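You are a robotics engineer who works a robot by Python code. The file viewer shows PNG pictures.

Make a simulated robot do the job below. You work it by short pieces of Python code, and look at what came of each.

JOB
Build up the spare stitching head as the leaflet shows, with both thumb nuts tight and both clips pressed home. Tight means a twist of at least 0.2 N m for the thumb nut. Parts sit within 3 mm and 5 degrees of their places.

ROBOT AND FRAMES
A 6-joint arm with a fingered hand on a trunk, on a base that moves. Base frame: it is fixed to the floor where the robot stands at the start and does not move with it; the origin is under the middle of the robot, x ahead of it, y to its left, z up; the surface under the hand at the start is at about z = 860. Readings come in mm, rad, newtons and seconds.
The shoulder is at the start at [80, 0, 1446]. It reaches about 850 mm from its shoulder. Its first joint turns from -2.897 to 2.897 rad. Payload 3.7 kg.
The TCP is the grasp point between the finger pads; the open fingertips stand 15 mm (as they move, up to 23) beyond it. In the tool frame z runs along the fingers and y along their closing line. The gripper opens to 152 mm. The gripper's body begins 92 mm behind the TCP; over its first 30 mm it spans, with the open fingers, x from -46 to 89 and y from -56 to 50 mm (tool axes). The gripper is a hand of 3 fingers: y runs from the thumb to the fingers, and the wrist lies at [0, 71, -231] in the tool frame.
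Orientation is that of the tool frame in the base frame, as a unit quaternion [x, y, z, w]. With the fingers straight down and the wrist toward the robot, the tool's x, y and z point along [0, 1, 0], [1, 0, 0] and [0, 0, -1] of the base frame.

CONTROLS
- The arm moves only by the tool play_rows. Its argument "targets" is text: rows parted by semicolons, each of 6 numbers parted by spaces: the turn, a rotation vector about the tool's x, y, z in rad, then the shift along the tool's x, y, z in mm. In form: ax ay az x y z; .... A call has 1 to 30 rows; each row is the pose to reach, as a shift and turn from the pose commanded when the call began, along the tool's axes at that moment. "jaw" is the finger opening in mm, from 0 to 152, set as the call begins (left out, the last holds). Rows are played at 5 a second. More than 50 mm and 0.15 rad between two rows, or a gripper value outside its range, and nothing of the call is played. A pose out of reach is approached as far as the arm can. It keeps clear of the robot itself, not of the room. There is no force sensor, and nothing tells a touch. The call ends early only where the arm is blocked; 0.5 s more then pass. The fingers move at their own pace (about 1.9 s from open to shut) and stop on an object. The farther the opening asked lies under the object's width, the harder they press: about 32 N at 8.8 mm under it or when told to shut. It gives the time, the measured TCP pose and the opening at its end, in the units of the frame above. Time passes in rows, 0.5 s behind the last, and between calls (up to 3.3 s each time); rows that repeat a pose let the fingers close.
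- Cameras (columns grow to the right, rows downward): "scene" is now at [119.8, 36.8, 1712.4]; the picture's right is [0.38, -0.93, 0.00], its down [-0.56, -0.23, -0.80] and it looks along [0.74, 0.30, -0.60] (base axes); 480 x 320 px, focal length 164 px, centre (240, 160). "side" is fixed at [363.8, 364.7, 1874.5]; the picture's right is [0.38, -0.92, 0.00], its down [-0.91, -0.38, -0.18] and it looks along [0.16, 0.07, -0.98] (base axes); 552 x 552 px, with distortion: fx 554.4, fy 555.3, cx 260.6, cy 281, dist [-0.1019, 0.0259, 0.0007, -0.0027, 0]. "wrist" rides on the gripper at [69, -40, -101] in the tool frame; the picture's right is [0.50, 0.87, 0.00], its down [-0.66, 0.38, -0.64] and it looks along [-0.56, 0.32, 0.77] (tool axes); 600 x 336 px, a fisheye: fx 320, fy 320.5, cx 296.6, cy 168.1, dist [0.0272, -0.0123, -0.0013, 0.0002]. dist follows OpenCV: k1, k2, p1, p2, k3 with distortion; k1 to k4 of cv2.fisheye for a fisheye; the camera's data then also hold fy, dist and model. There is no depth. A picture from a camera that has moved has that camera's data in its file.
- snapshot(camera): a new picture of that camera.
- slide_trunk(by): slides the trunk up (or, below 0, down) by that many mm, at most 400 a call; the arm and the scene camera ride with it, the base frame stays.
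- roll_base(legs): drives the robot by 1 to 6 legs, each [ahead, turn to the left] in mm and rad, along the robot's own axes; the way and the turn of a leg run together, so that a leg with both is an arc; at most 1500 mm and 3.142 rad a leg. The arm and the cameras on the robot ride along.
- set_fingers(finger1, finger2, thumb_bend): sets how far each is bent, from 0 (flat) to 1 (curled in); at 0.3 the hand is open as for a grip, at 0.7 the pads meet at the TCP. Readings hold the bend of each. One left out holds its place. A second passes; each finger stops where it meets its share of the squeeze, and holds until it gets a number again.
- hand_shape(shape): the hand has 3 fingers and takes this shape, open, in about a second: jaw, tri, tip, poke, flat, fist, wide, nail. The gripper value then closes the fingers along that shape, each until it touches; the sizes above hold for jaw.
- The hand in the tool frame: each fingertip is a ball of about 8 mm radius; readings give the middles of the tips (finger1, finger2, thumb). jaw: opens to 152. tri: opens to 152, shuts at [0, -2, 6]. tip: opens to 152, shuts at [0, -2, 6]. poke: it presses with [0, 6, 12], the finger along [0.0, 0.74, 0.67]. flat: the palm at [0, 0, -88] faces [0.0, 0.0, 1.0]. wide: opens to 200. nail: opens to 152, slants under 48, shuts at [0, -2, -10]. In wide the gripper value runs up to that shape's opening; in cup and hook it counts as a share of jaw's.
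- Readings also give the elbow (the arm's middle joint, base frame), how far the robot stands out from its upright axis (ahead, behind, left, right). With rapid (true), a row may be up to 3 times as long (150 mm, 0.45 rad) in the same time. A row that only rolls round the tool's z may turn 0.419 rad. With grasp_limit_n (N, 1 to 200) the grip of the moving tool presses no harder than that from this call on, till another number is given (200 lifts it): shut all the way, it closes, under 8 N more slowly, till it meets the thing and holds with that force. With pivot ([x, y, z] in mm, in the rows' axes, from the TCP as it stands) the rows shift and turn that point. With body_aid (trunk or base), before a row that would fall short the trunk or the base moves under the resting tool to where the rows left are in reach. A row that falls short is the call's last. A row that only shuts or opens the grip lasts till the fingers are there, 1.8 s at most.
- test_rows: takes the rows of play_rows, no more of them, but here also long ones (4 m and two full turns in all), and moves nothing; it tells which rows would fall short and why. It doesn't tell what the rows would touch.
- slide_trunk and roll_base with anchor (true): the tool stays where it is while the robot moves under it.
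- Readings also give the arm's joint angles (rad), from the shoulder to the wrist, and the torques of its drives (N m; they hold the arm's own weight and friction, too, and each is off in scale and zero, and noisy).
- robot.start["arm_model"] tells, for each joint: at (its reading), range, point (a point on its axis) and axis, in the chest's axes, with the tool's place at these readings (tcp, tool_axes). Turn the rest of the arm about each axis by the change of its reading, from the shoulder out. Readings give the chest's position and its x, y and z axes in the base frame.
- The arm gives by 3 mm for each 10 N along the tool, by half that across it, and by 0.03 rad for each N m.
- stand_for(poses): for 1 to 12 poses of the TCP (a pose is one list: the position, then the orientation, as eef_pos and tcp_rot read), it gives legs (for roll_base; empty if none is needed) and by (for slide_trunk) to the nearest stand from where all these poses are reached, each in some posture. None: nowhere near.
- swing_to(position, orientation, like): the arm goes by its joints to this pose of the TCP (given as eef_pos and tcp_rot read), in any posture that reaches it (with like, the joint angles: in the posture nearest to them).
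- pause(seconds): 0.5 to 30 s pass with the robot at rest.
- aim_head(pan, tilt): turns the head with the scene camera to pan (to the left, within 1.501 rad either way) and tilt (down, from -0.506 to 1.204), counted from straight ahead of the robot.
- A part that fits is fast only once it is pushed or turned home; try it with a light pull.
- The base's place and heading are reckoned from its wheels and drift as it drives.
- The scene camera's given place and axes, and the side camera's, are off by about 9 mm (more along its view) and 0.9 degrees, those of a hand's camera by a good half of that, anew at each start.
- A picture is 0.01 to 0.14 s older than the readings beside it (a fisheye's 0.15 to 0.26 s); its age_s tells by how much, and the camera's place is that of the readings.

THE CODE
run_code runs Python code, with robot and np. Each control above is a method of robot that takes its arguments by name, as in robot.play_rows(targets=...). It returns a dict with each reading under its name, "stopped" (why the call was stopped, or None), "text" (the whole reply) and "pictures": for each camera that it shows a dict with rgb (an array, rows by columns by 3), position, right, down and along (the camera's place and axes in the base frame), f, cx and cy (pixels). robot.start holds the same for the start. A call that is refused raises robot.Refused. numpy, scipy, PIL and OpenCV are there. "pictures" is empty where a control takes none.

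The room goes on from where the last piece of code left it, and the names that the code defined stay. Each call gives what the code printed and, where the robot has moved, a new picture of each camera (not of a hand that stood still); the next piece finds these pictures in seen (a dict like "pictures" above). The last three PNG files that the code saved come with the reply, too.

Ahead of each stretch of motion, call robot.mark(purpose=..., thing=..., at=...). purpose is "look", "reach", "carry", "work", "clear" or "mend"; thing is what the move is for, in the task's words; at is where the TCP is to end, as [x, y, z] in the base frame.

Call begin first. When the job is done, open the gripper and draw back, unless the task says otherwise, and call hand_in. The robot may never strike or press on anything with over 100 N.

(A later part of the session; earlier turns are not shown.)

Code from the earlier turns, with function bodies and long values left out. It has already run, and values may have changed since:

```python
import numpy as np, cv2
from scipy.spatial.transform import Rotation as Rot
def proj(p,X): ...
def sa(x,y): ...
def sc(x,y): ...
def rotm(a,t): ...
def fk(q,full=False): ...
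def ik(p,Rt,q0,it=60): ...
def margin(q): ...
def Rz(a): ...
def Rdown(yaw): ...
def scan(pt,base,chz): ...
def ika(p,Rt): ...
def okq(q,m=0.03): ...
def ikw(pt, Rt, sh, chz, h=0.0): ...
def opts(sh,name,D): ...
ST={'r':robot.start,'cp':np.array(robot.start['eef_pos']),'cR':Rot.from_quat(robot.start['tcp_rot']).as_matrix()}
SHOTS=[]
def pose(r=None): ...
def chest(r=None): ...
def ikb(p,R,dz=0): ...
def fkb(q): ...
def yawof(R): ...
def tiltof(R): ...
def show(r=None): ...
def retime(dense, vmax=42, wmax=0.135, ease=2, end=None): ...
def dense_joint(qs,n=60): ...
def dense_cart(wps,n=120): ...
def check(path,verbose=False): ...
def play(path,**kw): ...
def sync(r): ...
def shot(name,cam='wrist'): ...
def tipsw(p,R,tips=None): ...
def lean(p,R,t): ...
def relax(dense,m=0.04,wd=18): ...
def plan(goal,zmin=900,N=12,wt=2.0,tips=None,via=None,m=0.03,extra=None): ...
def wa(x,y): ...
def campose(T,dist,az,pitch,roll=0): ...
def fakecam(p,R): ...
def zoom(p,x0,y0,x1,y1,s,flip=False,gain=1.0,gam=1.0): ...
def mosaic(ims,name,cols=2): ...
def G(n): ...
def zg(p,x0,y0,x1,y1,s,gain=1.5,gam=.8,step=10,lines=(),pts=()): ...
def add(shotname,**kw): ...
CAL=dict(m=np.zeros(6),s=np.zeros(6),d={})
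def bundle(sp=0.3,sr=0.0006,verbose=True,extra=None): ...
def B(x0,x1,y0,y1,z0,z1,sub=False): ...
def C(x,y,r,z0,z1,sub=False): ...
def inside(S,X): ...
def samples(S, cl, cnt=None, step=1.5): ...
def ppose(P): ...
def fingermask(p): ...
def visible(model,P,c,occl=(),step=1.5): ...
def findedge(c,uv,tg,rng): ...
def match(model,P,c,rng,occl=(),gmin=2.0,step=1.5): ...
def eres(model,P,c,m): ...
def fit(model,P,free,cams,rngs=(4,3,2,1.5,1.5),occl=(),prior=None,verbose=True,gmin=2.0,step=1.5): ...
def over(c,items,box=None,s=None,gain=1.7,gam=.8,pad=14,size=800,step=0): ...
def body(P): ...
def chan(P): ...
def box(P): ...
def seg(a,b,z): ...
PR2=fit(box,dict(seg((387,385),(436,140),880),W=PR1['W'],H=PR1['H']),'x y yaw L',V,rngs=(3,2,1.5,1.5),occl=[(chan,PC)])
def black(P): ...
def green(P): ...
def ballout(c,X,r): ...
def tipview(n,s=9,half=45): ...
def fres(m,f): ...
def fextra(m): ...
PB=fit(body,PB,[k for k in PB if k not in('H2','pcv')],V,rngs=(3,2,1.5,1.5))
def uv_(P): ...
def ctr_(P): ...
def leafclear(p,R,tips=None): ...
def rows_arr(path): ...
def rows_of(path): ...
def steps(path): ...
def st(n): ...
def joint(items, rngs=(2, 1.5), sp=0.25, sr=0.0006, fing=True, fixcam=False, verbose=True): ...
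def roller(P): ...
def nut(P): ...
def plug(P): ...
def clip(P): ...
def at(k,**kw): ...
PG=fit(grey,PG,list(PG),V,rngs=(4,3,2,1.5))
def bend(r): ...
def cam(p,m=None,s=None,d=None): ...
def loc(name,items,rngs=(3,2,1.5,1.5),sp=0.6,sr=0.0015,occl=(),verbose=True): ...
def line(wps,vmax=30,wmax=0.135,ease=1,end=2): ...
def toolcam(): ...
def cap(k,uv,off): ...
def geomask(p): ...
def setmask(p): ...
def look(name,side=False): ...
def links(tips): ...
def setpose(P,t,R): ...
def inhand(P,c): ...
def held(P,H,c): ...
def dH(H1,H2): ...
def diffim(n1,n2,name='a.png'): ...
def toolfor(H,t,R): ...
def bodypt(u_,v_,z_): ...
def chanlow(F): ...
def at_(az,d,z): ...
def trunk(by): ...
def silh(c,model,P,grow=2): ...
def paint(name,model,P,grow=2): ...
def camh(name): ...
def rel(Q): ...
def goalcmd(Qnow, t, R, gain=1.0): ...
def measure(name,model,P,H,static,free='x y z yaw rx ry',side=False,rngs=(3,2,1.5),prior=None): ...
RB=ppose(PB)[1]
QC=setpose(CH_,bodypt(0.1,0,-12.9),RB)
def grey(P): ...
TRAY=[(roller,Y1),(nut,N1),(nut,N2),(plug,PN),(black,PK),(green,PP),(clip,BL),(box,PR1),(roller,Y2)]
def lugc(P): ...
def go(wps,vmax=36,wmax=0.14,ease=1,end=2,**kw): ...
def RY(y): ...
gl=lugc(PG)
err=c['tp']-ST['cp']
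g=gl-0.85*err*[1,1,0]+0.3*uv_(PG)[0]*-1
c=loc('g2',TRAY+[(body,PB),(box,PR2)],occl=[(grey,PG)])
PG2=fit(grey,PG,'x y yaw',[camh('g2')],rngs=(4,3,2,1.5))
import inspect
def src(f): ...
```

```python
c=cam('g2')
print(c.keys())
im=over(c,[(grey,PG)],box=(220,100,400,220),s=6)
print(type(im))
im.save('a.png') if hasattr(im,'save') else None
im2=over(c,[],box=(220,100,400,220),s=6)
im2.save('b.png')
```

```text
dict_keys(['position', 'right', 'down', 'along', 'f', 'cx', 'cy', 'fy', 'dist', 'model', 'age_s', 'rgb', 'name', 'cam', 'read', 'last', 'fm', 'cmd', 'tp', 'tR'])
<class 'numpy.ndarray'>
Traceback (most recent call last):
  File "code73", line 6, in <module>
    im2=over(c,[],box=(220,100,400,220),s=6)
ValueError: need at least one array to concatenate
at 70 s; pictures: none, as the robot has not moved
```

```python
from PIL import Image
import cv2
def sv(a,n): Image.fromarray(np.asarray(a).astype(np.uint8)).save(n)
def crop(name,box,s=6,gain=1.7,gam=0.8):
    a=G(name)['rgb'][box[1]:box[3],box[0]:box[2]].astype(float)
    a=cv2.resize(a,None,fx=s,fy=s,interpolation=cv2.INTER_CUBIC)
    return np.clip(255*(np.clip(a*gain/255,0,1))**gam,0,255).astype(np.uint8)
sv(over(c,[(grey,PG)],box=(220,100,400,220),s=6),'a.png')
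sv(crop('g2',(220,100,400,220)),'b.png')
sv(crop('g2',(0,0,600,336),2),'c.png')
print(c['tp'],yawof(c['tR']),CAL['d'].get('g2'))
```

```text
[651.49 541.81 892.55] -159.73958071052868 [-0.02 -1.09  0.29 -0.    0.   -0.  ]
at 70 s; pictures: a.png, b.png, c.png
```

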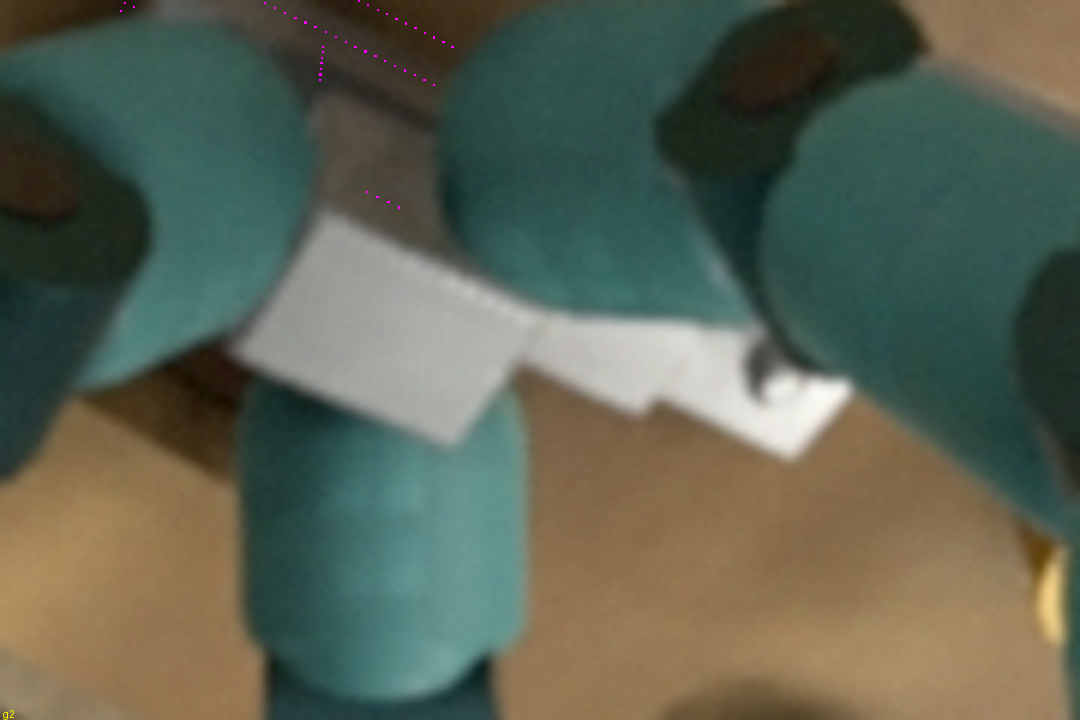

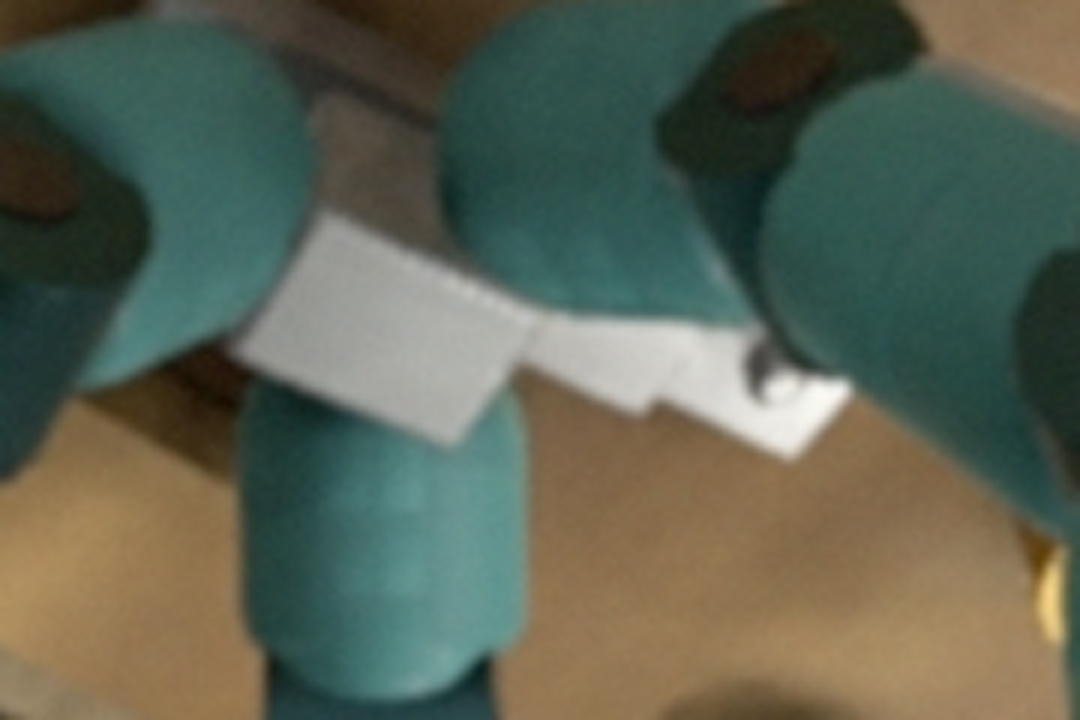

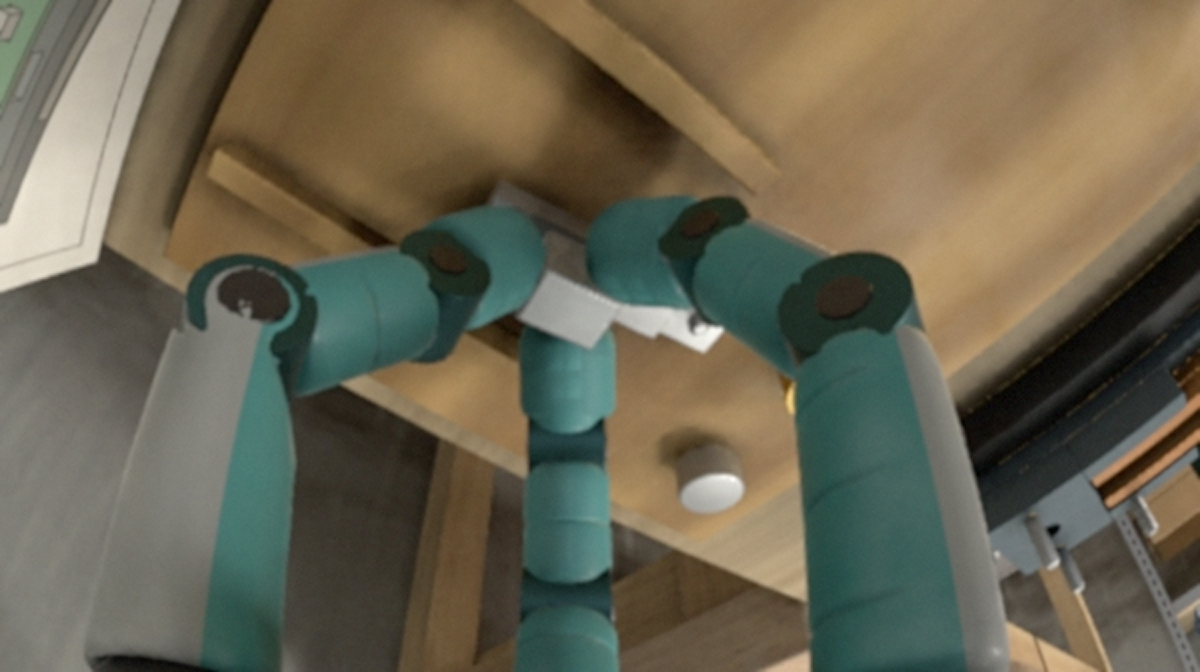

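```python
from scipy.optimize import least_squares
def px(box,s,pts): return np.array([[box[0]+(x+0.5)/s-0.5,box[1]+(y+0.5)/s-0.5] for x,y in pts])
def ptfit(P,c,X,U,free='x y yaw',verbose=True):
    ks=free.split()
    def mk(v):
        Q=dict(P)
        for k,d in zip(ks,v): Q[k]=Q.get(k,0)+d
        return Q
    def f(v):
        t,R=ppose(mk(v));return (proj(c,np.array(X,float)@R.T+t)-U).ravel()
    s=least_squares(f,np.zeros(len(ks)));Q=mk(s.x)
    if verbose: print({k:round(float(Q[k]),2) for k in ks},'res',np.round(s.fun,1))
    return Q
P=PG;l=P['L']/2;w=P['W']/2;lw=P['lw']/2
c=cam('g2');t,R=ppose(P)
for nm,X in dict(A=[P['b'],lw,P['h3']],B=[P['a'],lw,P['h3']],C=[P['a'],-lw,P['h3']],D=[P['b'],-lw,P['h3']],tail1=[-l,-w,P['h1']],tail2=[-l,w,P['h1']],st1=[-l+P['t'],-w,P['h2']],st2=[-l+P['t'],w,P['h2']],peg=[-l+P['pu'],0,P['ph']],e1=[l,-w,P['h2']],e2=[l,w,P['h2']]).items():
    print(nm,proj(c,(R@np.array(X)+t)[None]))
print(px((220,100),6,[(329,210),(540,315),(455,447),(230,352),(791,461),(642,415)]))
```

```text
A [[255.63 152.92]]
B [[293.21 169.23]]
C [[310.61 145.59]]
D [[271.44 127.28]]
tail1 [[369.03 148.74]]
tail2 [[349.67 171.14]]
st1 [[345.01 140.17]]
st2 [[325.67 164.31]]
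peg [[349.35 159.23]]
e1 [[246.55  91.88]]
e2 [[231.   121.35]]
[[274.42 134.58]
 [309.58 152.08]
 [295.42 174.08]
 [257.92 158.25]
 [351.42 176.42]
 [326.58 168.75]]
at 70 s; pictures: none, as the robot has not moved
```

```python
U=px((220,100),6,[(329,210),(540,315),(455,447),(230,352),(791,461),(642,415)])
X=[[P['b'],-lw,P['h3']],[P['a'],-lw,P['h3']],[P['a'],lw,P['h3']],[P['b'],lw,P['h3']],[-l,w,P['h1']],[-l+P['t'],w,P['h2']]]
Q1=ptfit(PG,c,X,U)
Q2=ptfit(PG,c,X,U,'x y z yaw')
Q3=ptfit(PG,c,X,U,'x y z yaw rx ry')
def tealmask(name,grow=1):
    a=G(name)['rgb'].astype(float);a=cv2.GaussianBlur(a,(0,0),1.0)
    m=((a[...,1]-a[...,0])>0.12*a[...,1]+2)&((a[...,2]-a[...,0])>0)
    m=cv2.morphologyEx(m.astype(np.uint8),cv2.MORPH_OPEN,np.ones((3,3),np.uint8))
    return cv2.dilate(m,np.ones((2*grow+1,2*grow+1),np.uint8))>0
def camt(name,grow=1):
    c=cam(name);c['fm']=tealmask(name,grow);return c
ct=camt('g2')
Q4=fit(grey,Q1,'x y yaw',[ct],rngs=(2,1.5,1.5))
sv(over(ct,[(grey,Q4)],box=(220,80,400,200),s=6),'a.png')
print(inhand(Q4,ct),inhand(Q1,ct)[0], ct['tR'].T@(np.r_[lugc(Q4)[:2],891.6]-ct['tp']))
print(ST['r']['text'])
```

```text
{'x': 639.87, 'y': 538.21, 'yaw': 20.47} res [-1.1 -0.5  2.4 -0.3 -0.6  0.7 -0.1  0.8 -0.9 -0.9  0.2  0.4]
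{'x': 639.25, 'y': 538.71, 'z': 867.8, 'yaw': 20.64} res [-0.9 -0.2  2.2 -0.3 -0.5  0.5  0.2  0.8 -1.2 -1.1  0.   0.2]
{'x': 636.9, 'y': 539.56, 'z': 864.86, 'yaw': 21.15, 'rx': -1.27, 'ry': 2.3} res [-1.1 -0.   1.   0.  -0.9 -0.1  0.9 -0.1 -0.5 -0.4  0.6  0.5]
grey x=640.02(0.12) y=538.03(0.07) yaw=20.02(0.17) | [('g2', 123, 0.28)]
(array([-0.57, 11.99, 23.74]), array([[ 0.  , -1.  ,  0.01],
       [-1.  , -0.  ,  0.  ],
       [-0.  , -0.01, -1.  ]])) [-0.8  12.07 23.74] [-0.39  1.81  0.96]
time_s: 69.9
eef_pos: [651.7, 542.3, 893.7]
tcp_rot: [0.821, -0.571, 0.002, 0.003]
finger_gap: 17.3
shape: jaw
bend: [0.67, 0.68, 0.66]
fingertips: [[11.9, 7.4, 4.9], [-11.5, 6.6, 5.5], [0.1, -12.8, 3.9]]
joint angles: [0.035, 0.593, 0.0, 0.761, -0.244, -0.688, -2.775]
joint torques: [-0.85, 16.39, -1.05, 5.92, -0.09, 0.65, -0.09]
elbow: [377.6, 381.7, 1216.4]
joints allow a turn about the tool's z of: [0.698, 0.0]
trunk travel left (down, up): [-839.0, 1.0]
robot x, y, heading: [130.6, 211.7, 0.621]
stands out: [678.0, 268.0, 304.0, 304.0]
chest position: [131.5, 213.6, 1478.0]
chest axes: [[0.8123, 0.5833, -0.0001], [-0.5833, 0.8123, 0.0], [0.0001, 0.0001, 1.0]]
head pan, tilt: [0.389, 0.649]
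at 70 s; pictures: a.png
```

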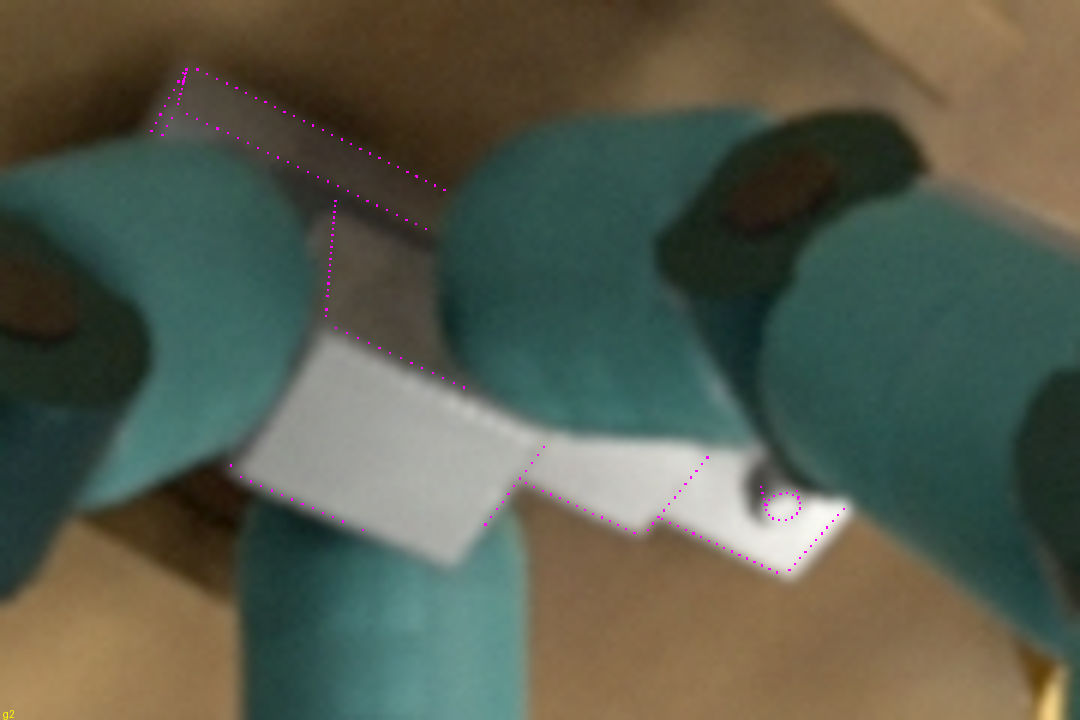

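```python
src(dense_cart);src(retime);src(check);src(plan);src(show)
PG2=Q4;HG=inhand(PG2,ct)
lc=(PG['a']+PG['b'])/2
tG=bodypt(30.0-lc,0,-8.1);pG,RG=toolfor(HG,tG,RB);print(pG,yawof(RG),RG)
```

```text
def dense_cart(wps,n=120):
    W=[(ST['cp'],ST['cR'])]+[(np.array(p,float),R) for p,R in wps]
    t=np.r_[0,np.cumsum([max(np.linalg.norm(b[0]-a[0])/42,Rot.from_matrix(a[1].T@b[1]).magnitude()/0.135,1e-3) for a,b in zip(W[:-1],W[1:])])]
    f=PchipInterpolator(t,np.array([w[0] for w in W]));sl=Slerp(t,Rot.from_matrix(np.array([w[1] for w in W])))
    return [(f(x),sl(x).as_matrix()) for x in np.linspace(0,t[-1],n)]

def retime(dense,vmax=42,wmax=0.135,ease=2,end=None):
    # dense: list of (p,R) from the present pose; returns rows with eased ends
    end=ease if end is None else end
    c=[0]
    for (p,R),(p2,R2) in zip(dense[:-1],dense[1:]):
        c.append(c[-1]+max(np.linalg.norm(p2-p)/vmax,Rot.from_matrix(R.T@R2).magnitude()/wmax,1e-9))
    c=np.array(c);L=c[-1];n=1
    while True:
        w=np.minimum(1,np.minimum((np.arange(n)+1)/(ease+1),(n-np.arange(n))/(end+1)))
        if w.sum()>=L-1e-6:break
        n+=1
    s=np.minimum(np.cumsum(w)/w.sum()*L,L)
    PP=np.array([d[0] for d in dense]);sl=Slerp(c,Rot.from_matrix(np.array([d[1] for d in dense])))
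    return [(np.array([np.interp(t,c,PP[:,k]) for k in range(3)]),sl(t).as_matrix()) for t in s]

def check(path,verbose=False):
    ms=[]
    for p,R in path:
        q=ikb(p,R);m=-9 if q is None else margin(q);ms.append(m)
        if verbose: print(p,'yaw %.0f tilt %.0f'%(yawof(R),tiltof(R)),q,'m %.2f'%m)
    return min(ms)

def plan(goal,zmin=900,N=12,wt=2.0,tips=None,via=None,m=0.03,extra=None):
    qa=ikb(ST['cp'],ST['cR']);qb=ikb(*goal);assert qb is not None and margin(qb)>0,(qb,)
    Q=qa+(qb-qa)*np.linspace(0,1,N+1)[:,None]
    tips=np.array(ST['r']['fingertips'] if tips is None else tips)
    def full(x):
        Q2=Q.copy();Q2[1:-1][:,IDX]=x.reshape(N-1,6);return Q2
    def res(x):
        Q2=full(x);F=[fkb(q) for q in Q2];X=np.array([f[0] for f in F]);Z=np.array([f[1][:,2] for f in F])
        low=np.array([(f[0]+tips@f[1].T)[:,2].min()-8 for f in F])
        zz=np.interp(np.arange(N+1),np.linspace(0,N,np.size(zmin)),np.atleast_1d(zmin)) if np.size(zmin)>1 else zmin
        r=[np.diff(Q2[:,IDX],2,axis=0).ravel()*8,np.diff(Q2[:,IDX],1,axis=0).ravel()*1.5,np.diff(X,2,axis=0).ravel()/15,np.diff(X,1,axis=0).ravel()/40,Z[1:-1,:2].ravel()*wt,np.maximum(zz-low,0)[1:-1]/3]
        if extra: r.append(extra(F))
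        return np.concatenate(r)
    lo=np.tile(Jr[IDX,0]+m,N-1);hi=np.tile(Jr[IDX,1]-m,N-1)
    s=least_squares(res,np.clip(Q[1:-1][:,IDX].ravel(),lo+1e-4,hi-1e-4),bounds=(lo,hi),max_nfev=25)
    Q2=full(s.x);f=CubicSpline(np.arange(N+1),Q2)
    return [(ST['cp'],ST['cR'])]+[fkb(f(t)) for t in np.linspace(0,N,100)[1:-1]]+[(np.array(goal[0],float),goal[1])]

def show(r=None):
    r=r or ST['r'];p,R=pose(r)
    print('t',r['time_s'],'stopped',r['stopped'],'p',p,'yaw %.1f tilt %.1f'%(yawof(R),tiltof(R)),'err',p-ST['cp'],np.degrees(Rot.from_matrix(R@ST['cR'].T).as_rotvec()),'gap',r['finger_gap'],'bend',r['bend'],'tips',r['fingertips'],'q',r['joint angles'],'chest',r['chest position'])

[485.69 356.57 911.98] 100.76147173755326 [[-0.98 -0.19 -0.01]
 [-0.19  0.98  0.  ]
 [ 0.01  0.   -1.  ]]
at 70 s; pictures: none, as the robot has not moved
```

```python
p0=ST['cp']
wps=[(p0+[0,0,16],ST['cR']),((632,521,940),RY(190)),((565,447,949),RY(145)),((503,377,944),RY(110)),(pG+[0,0,19],RG)]
path=line(wps,vmax=34,wmax=0.135,ease=2,end=2);print(len(path));check(path,True)
```

```text
16
[651.72 542.39 904.85] yaw -159 tilt 0 [ 0.04  0.57  0.    0.85 -0.21 -0.75 -2.81] m 0.19
[647.44 537.76 924.49] yaw -163 tilt 0 [ 0.03  0.52  0.    1.01 -0.25 -0.87 -2.75] m 0.25
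[631.31 520.25 940.18] yaw -170 tilt 0 [ 0.02  0.44  0.    1.21 -0.32 -1.02 -2.63] m 0.37
[619.43 507.24 943.15] yaw -178 tilt 0 [ 0.01  0.4   0.    1.29 -0.4  -1.11 -2.5 ] m 0.50
[608.45 495.17 945.42] yaw 175 tilt 0 [ 0.01  0.36  0.    1.36 -0.47 -1.19 -2.38] m 0.62
[597.95 483.6  947.08] yaw 167 tilt 0 [-0.    0.34  0.    1.41 -0.53 -1.28 -2.26] m 0.73
[587.52 472.06 948.19] yaw 160 tilt 0 [-0.01  0.31  0.    1.45 -0.58 -1.36 -2.16] m 0.65
[576.77 460.12 948.8 ] yaw 153 tilt 0 [-0.01  0.29  0.    1.49 -0.62 -1.45 -2.06] m 0.56
[565.28 447.31 949.  ] yaw 145 tilt 0 [-0.01  0.26  0.    1.53 -0.65 -1.53 -1.96] m 0.47
[552.93 433.53 948.81] yaw 138 tilt 0 [-0.01  0.23  0.    1.57 -0.68 -1.62 -1.87] m 0.39
[540.02 419.09 948.21] yaw 130 tilt 0 [ 0.    0.2   0.    1.61 -0.7  -1.7  -1.79] m 0.31
[526.71 404.11 947.13] yaw 123 tilt 0 [ 0.01  0.17  0.    1.64 -0.72 -1.78 -1.71] m 0.23
[513.19 388.73 945.55] yaw 116 tilt 0 [ 0.03  0.14  0.    1.68 -0.72 -1.86 -1.62] m 0.15
[499.6  373.04 942.75] yaw 108 tilt 0 [ 0.05  0.11  0.    1.71 -0.72 -1.92 -1.54] m 0.08
[490.36 362.12 935.34] yaw 103 tilt 0 [ 0.07  0.09  0.    1.71 -0.71 -1.95 -1.48] m 0.05
[485.69 356.57 930.98] yaw 101 tilt 0 [ 0.08  0.07  0.    1.71 -0.71 -1.96 -1.44] m 0.04
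at 70 s; pictures: none, as the robot has not moved
```

```python
robot.mark(purpose='carry',thing='grey slider',at=[float(x) for x in pG])
go([(p0+[0,0,20],ST['cR'])],vmax=14,ease=1,end=1)
look('g3');c3=camt('g3');Q=fit(grey,held(PG2,HG,c3),'x y z yaw rx ry',[c3],rngs=(3,2,1.5));print(dH(HG,inhand(Q,c3)))
sv(over(c3,[(grey,held(PG2,HG,c3))],box=(220,80,400,200),s=5),'a.png')
```

```text
t 70.9 stopped None p [651.8 541.8 914.6] yaw -159.6 tilt 0.4 err [ 0.08 -0.59  0.6 ] [-0.41  0.01 -0.24] gap 16.5 bend [0.67, 0.68, 0.66] tips [[11.9, 7.4, 4.9], [-11.5, 6.6, 5.5], [0.1, -12.8, 3.9]] q [0.035, 0.562, 0.0, 0.902, -0.216, -0.792, -2.812] chest [131.4, 213.6, 1478.0]
grey x=641.70(0.25) y=536.40(0.17) z=891.03(0.40) yaw=20.53(0.23) rx=-1.69(0.31) ry=-0.07(0.34) | [('g3', 130, 0.18)]
(array([ 0.81, -1.64,  1.99]), array([-1.7 , -0.  ,  0.52]))
at 71 s; pictures: scene, wrist, side, a.png
```

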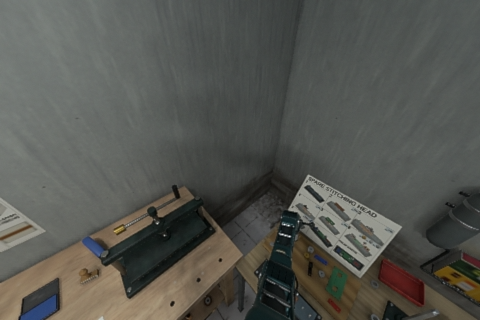

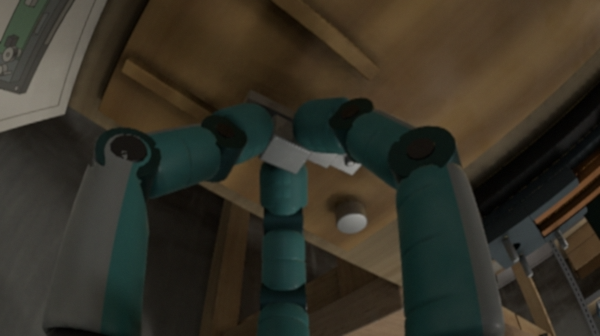

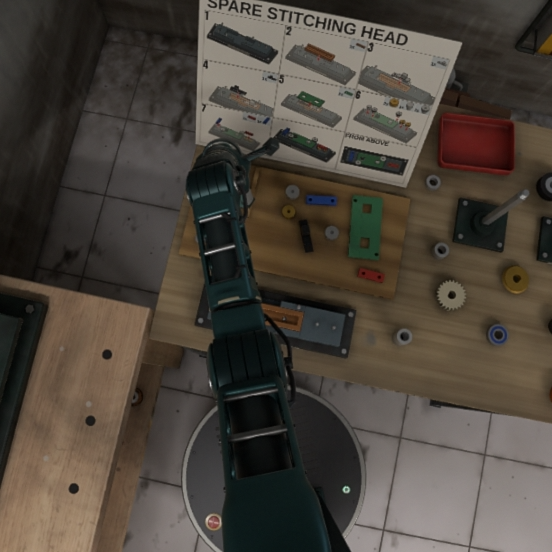

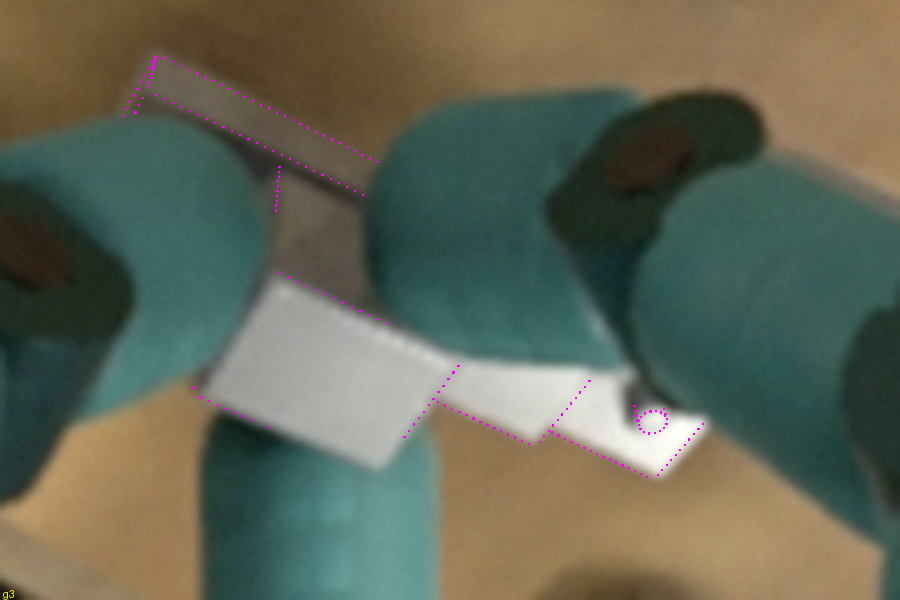

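```python
wps=[((634,523,940),RY(191)),((565,447,949),RY(145)),((503,377,944),RY(110)),(pG+[0,0,17],RG)]
go(wps,vmax=34,wmax=0.135,ease=1,end=2)
look('g4',side=True);Q=held(PG2,HG,cam('g4'));paint('g4',grey,Q,3);c4=loc('g4',[(body,PB),(chan,QC)])
c4t=camt('g4');Q=held(PG2,HG,c4t);print(rel(Q))
Qf=fit(grey,Q,'x y yaw',[c4t],rngs=(3,2,1.5));print(rel(Qf),dH(HG,inhand(Qf,c4t)))
sv(over(c4t,[(grey,Qf),(body,PB),(chan,QC)],box=(150,30,450,230),s=4),'a.png')
```

```text
t 74.4 stopped None p [485.  357.3 928.6] yaw 100.6 tilt 0.3 err [-0.69  0.73 -0.38] [-0.26 -0.17 -0.21] gap 16.5 bend [0.67, 0.68, 0.66] tips [[11.9, 7.4, 4.9], [-11.5, 6.6, 5.5], [0.1, -12.8, 3.9]] q [0.08, 0.077, 0.0, 1.7, -0.707, -1.962, -1.431] chest [131.4, 213.7, 1478.0]
g4 d [ 0.09 -0.1   1.51] [-0.06 -0.02  0.06] n 843 med 0.61 | tcp [485.2  356.99 929.39] yaw 100.72 | minus cmd [-0.5   0.42  0.41] [-0.2  -0.12 -0.04]
(array([19.33, -0.37,  9.27]), array([ 0.08, -0.22, -0.04]))
grey x=483.10(0.08) y=368.05(0.12) yaw=-79.22(0.20) | [('g4', 112, 0.17)]
(array([20.04, -0.83,  9.27]), array([ 0.08, -0.22,  0.26])) (array([ 0.72, -0.46, -0.  ]), array([0.  , 0.  , 0.31]))
at 74 s; pictures: scene, wrist, side, a.png
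```

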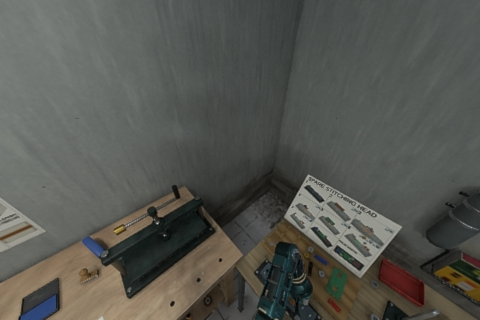

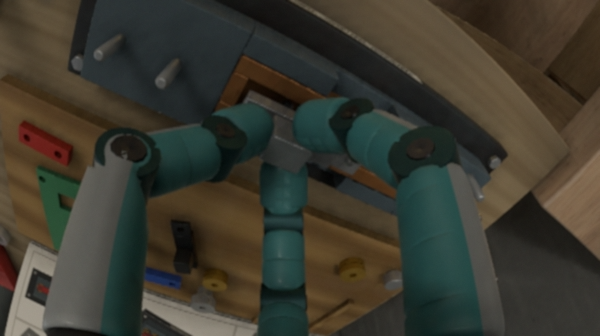

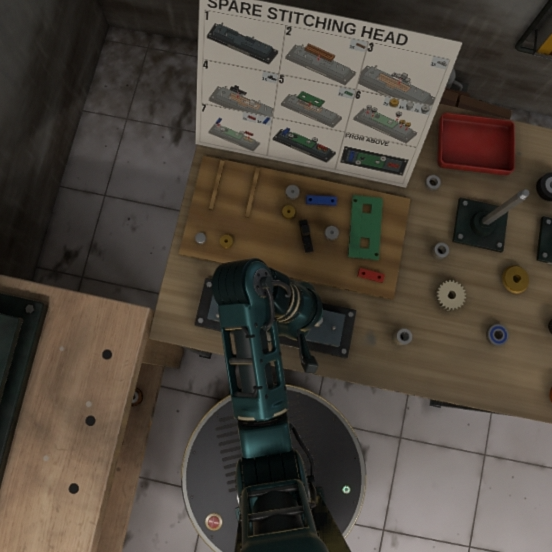

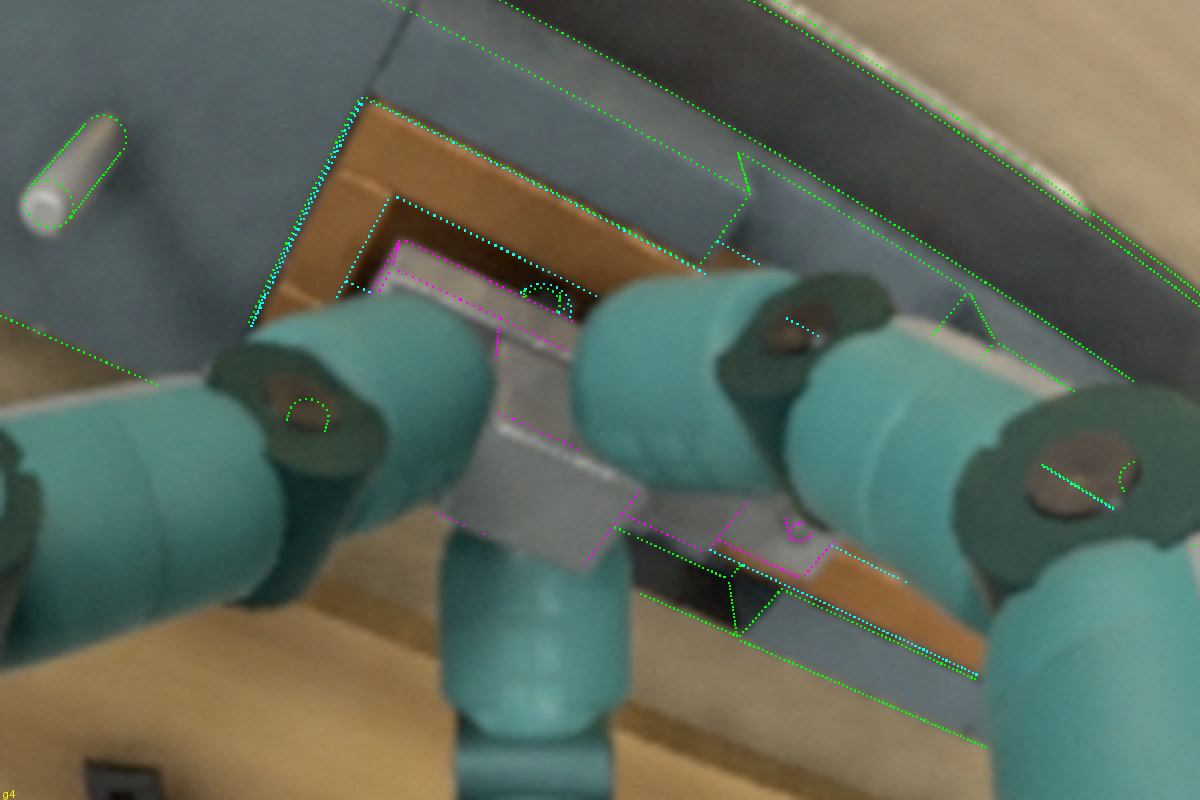

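```python
res={}
for n in ['g2','g3','g4']:
    cc=camt(n);Q=fit(grey,held(PG2,HG,cc),'x y z yaw rx ry',[cc],rngs=(3,2,1.5,1.5));H=inhand(Q,cc);res[n]=H
    print(n,H[0]-HG[0],np.degrees(Rot.from_matrix(H[1]@HG[1].T).as_rotvec()))
for n in ['g2','g3','g4']:
    cc=camt(n);Q=fit(grey,held(PG2,HG,cc),'x y z yaw',[cc],rngs=(3,2,1.5,1.5));H=inhand(Q,cc)
    print(n,H[0]-HG[0],np.degrees(Rot.from_matrix(H[1]@HG[1].T).as_rotvec()))
b=(235,80,375,190)
a=np.concatenate([crop(n,b,4) for n in ['g2','g3','g4']],1);sv(a,'a.png')
```

```text
grey x=641.59(0.31) y=536.88(0.18) z=871.54(0.47) yaw=20.48(0.24) rx=-1.14(0.31) ry=0.28(0.36) | [('g2', 122, 0.18)]
g2 [ 1.63 -1.06 -2.68] [-0.28  1.14 -0.46]
grey x=641.51(0.36) y=536.58(0.24) z=890.55(0.64) yaw=20.81(0.32) rx=-1.86(0.34) ry=0.62(0.66) | [('g3', 126, 0.18)]
g3 [ 1.41 -0.69 -1.51] [-0.69  1.87 -0.8 ]
grey x=481.44(0.21) y=367.01(0.24) z=908.95(0.45) yaw=-79.35(0.24) rx=-0.66(0.35) ry=-1.16(0.41) | [('g4', 115, 0.12)]
g4 [ 2.31 -1.44 -3.29] [ 0.95  0.74 -0.17]
grey x=641.62(0.27) y=536.92(0.18) z=871.63(0.43) yaw=20.52(0.18) | [('g2', 118, 0.2)]
g2 [ 1.61 -1.1  -2.77] [ 0.    0.   -0.51]
grey x=641.73(0.27) y=536.46(0.18) z=891.08(0.40) yaw=20.70(0.19) | [('g3', 122, 0.22)]
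g3 [ 1.62 -0.86 -2.04] [ 0.    0.   -0.69]
grey x=481.87(0.18) y=367.35(0.16) z=908.12(0.36) yaw=-78.89(0.18) | [('g4', 114, 0.14)]
g4 [ 1.82 -1.18 -2.47] [ 0.   -0.   -0.64]
at 74 s; pictures: a.png
```

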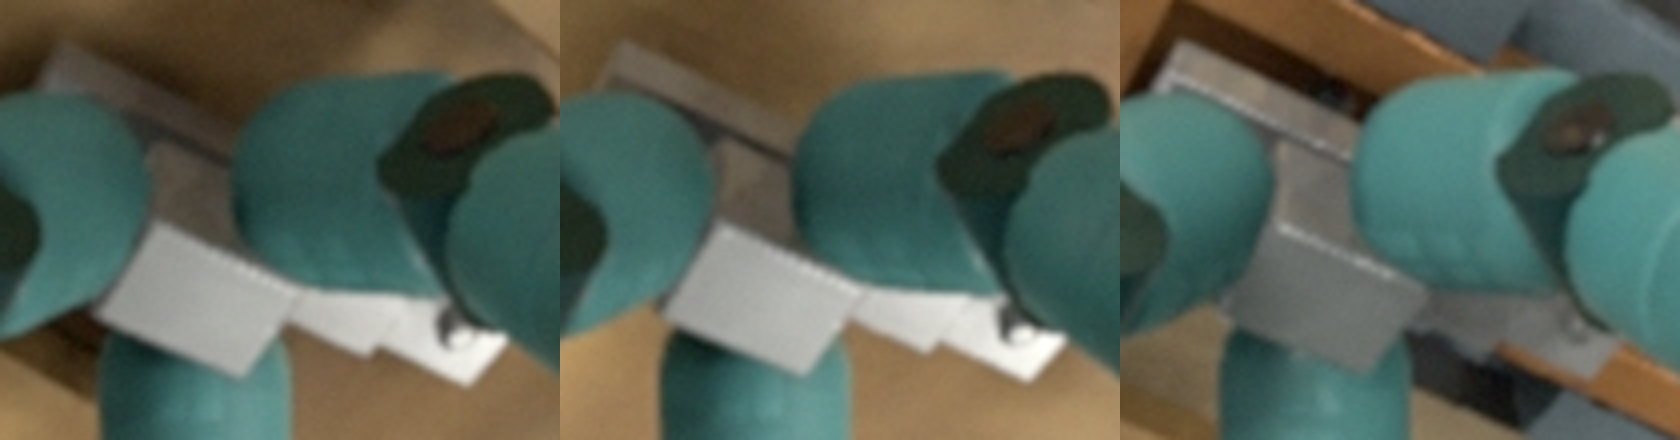

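```python
print([(s['name'],np.round(cam(s['name'])['tp'],0).tolist()) for s in SHOTS if s['cam']=='wrist'])
cs=[]
for s in SHOTS:
    if s['cam']!='wrist' or s['name'] in('g2','g3','g4'): continue
    cc=cam(s['name']);u=proj(cc,np.array([[PG['x'],PG['y'],875.]]))[0];d=np.linalg.norm(cc['position']-[PG['x'],PG['y'],875.])
    if 10<u[0]<590 and 10<u[1]<326: print(s['name'],u,round(d),s['name'] in CAL['d']);cs.append(s['name'])
```

```text
[('travel', [355.0, -140.0, 1003.0]), ('over1', [500.0, 305.0, 1003.0]), ('tray1', [616.0, 383.0, 972.0]), ('leaf1', [764.0, 423.0, 1026.0]), ('leaf1b', [764.0, 423.0, 1026.0]), ('chan1', [647.0, 480.0, 930.0]), ('chan2', [621.0, 488.0, 900.0]), ('chan3', [618.0, 486.0, 891.0]), ('chan4', [618.0, 487.0, 890.0]), ('chan5', [618.0, 489.0, 887.0]), ('chan5b', [617.0, 488.0, 888.0]), ('chan6', [618.0, 487.0, 887.0]), ('chan7', [618.0, 487.0, 886.0]), ('chan8', [619.0, 488.0, 902.0]), ('chan9', [620.0, 493.0, 885.0]), ('chan10', [590.0, 479.0, 886.0]), ('chan11', [579.0, 476.0, 885.0]), ('chan12', [614.0, 482.0, 885.0]), ('chan13', [617.0, 481.0, 886.0]), ('chan14', [615.0, 482.0, 901.0]), ('chan15', [615.0, 482.0, 901.0]), ('chan16', [615.0, 482.0, 901.0]), ('turn1', [616.0, 454.0, 933.0]), ('ins1', [499.0, 389.0, 943.0]), ('ins2', [499.0, 391.0, 920.0]), ('ins3', [499.0, 391.0, 915.0]), ('ins4', [500.0, 389.0, 915.0]), ('g1', [653.0, 538.0, 913.0]), ('g2', [651.0, 542.0, 893.0]), ('g3', [652.0, 541.0, 913.0]), ('g4', [485.0, 357.0, 929.0])]
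over1 [177.09 242.07] 412 True
tray1 [380.65 205.14] 299 True
chan1 [199.01 130.33] 195 True
chan2 [172.42 117.25] 158 True
chan3 [158.17 124.93] 151 True
chan4 [159.19 125.19] 150 True
chan5 [154.36 136.85] 143 True
chan5b [152.54 136.22] 144 False
chan6 [154.26 134.79] 146 True
chan7 [157.97 129.35] 148 True
chan8 [172.78 113.11] 161 True
chan9 [169.3 129.9] 143 True
chan10 [109.25  85.82] 145 True
chan11 [89.6  69.89] 145 True
chan12 [142.85 127.92] 148 True
chan13 [145.57 132.46] 149 True
chan14 [155.94 111.64] 160 True
chan15 [156.23 111.84] 160 True
chan16 [156.18 111.84] 160 True
turn1 [430.02  62.53] 191 True
ins1 [201.05 261.64] 327 True
ins2 [195.75 282.99] 315 True
ins3 [194.54 287.59] 312 True
ins4 [198.15 291.91] 312 True
g1 [297.43 119.75] 163 True
at 74 s; pictures: none, as the robot has not moved
```

```python
c1=cam('g1')
Qa=fit(grey,PG,'x y z yaw',[c1],rngs=(2,1.5,1.5))
Qb=fit(grey,PG,'x y yaw',[c1],rngs=(2,1.5,1.5))
names=['chan1','chan2','chan8','chan10','chan11','turn1','g1','tray1']
CS=[cam(n) for n in names]
PGn=fit(grey,PG,'x y yaw L W h1 h2 h3 t a b lw pu',CS,rngs=(2,1.5,1.5),occl=[])
sv(over(c1,[(grey,PGn)],s=6),'a.png')
sv(mosaic([over(cc,[(grey,PGn)],size=500) for cc in CS[:6]]) if False else np.concatenate([cv2.resize(over(cc,[(grey,PGn)],size=500),(500,400)) for cc in CS[:3]],1),'b.png')
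print(CAL['d']['g1'],CAL['d']['g2'])
```

```text
grey x=642.05(0.20) y=537.58(0.23) z=866.91(0.54) yaw=20.19(0.22) | [('g1', 190, 0.28)]
grey x=642.53(0.11) y=536.81(0.12) yaw=20.22(0.32) | [('g1', 193, 0.4)]
grey x=642.64(0.05) y=536.80(0.04) yaw=20.24(0.07) L=64.05(0.11) W=16.08(0.06) h1=3.40(0.10) h2=7.07(0.07) h3=22.96(0.08) t=14.99(0.12) a=1.36(0.08) b=18.85(0.08) lw=13.56(0.12) pu=6.75(0.12) | [('chan1', 141, 0.25), ('chan2', 120, 0.23), ('chan8', 152, 0.36), ('chan10', 263, 0.26), ('chan11', 272, 0.35), ('turn1', 144, 0.2), ('g1', 192, 0.32), ('tray1', 281, 0.24)]
[-0.46 -0.29  0.61 -0.    0.   -0.  ] [-0.02 -1.09  0.29 -0.    0.   -0.  ]
at 74 s; pictures: a.png, b.png
```

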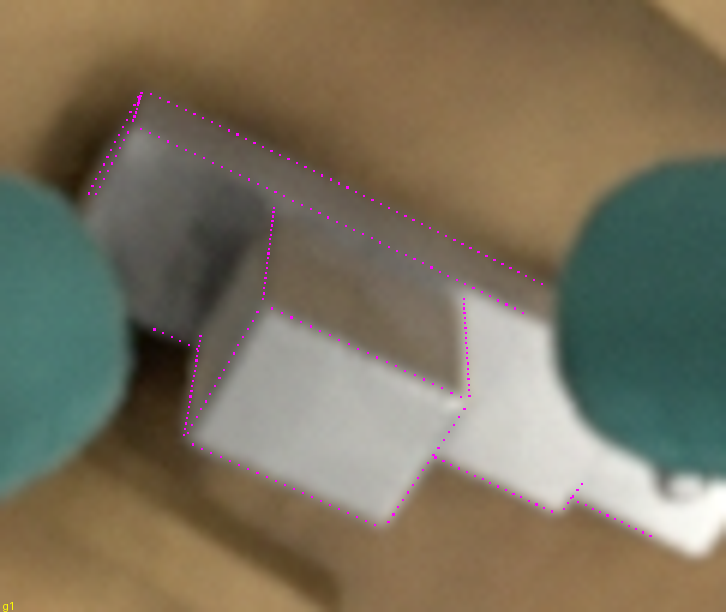

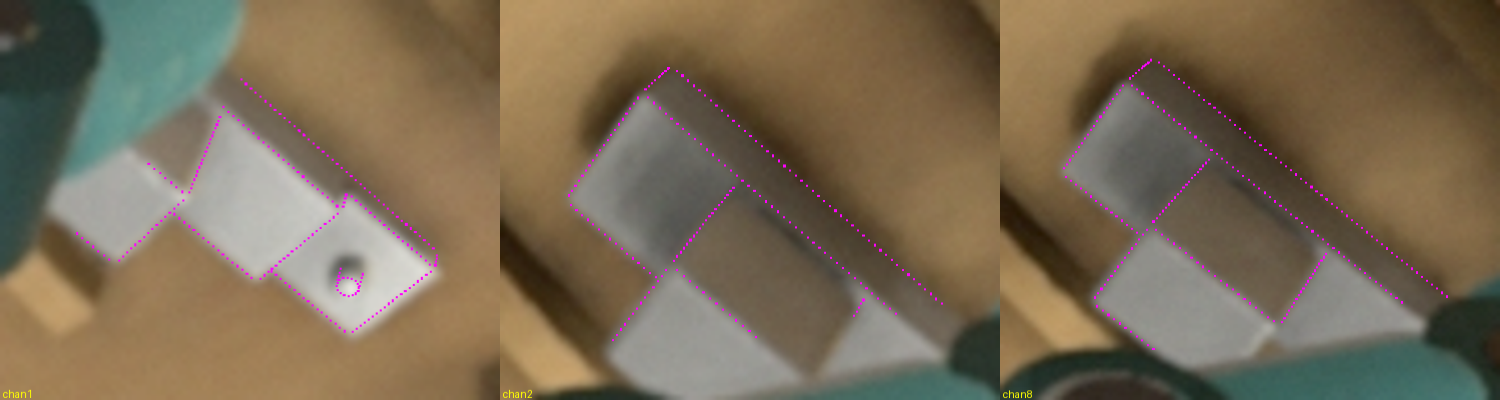

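```python
for k in 'L W h1 h2 h3 t a b lw pu'.split(): PG2[k]=PGn[k];PG[k]=PGn[k]
lc=(PG['a']+PG['b'])/2
c4t=camt('g4');Qf=fit(grey,held(PG2,HG,c4t),'x y yaw',[c4t],rngs=(3,2,1.5));HG=inhand(Qf,c4t);print(rel(Qf))
p,R=goalcmd(Qf,bodypt(30.0-lc-0.2,-1.2,1.5),RB)
go([(p,R)],vmax=6,ease=1,end=1)
look('g5');Q=held(PG2,HG,cam('g5'));paint('g5',grey,Q,3);c5=loc('g5',[(body,PB),(chan,QC)])
c5t=camt('g5');Q=held(PG2,HG,c5t);print(rel(Q))
Qf=fit(grey,Q,'x y yaw',[c5t],rngs=(2,1.5));print(rel(Qf),dH(HG,inhand(Qf,c5t)))
sv(over(c5t,[(grey,Qf),(body,PB),(chan,QC)],box=(215,55,395,195),s=6),'a.png');sv(crop('g5',(215,55,395,195),6,2.2),'b.png')
```

```text
grey x=483.11(0.07) y=368.02(0.11) yaw=-79.30(0.18) | [('g4', 114, 0.16)]
(array([20.08, -0.82,  9.27]), array([ 0.08, -0.22,  0.18]))
t 75.5 stopped None p [485.4 357.2 922.4] yaw 100.1 tilt 0.8 err [0.14 0.41 1.24] [-0.28  0.3  -0.48] gap 16.5 bend [0.67, 0.68, 0.66] tips [[11.9, 7.4, 4.9], [-11.5, 6.6, 5.5], [0.1, -12.8, 3.9]] q [0.087, 0.079, 0.0, 1.672, -0.695, -1.946, -1.415] chest [131.6, 213.6, 1478.0]
g5 d [ 0.48  0.74 -0.35] [-0.06 -0.01  0.06] n 789 med 0.48 | tcp [485.05 355.41 921.88] yaw 100.09 | minus cmd [-0.21 -1.37  0.71] [-0.21  0.28 -0.49]
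(array([21.48, -1.32,  1.81]), array([-0.39,  0.07, -0.45]))
grey x=483.01(0.06) y=366.79(0.12) yaw=-79.71(0.16) | [('g5', 115, 0.22)]
(array([21.27, -1.14,  1.81]), array([-0.39,  0.07, -0.22])) (array([-0.22,  0.18,  0.  ]), array([-0.  , -0.  ,  0.22]))
at 75 s; pictures: scene, wrist, side, a.png, b.png
```

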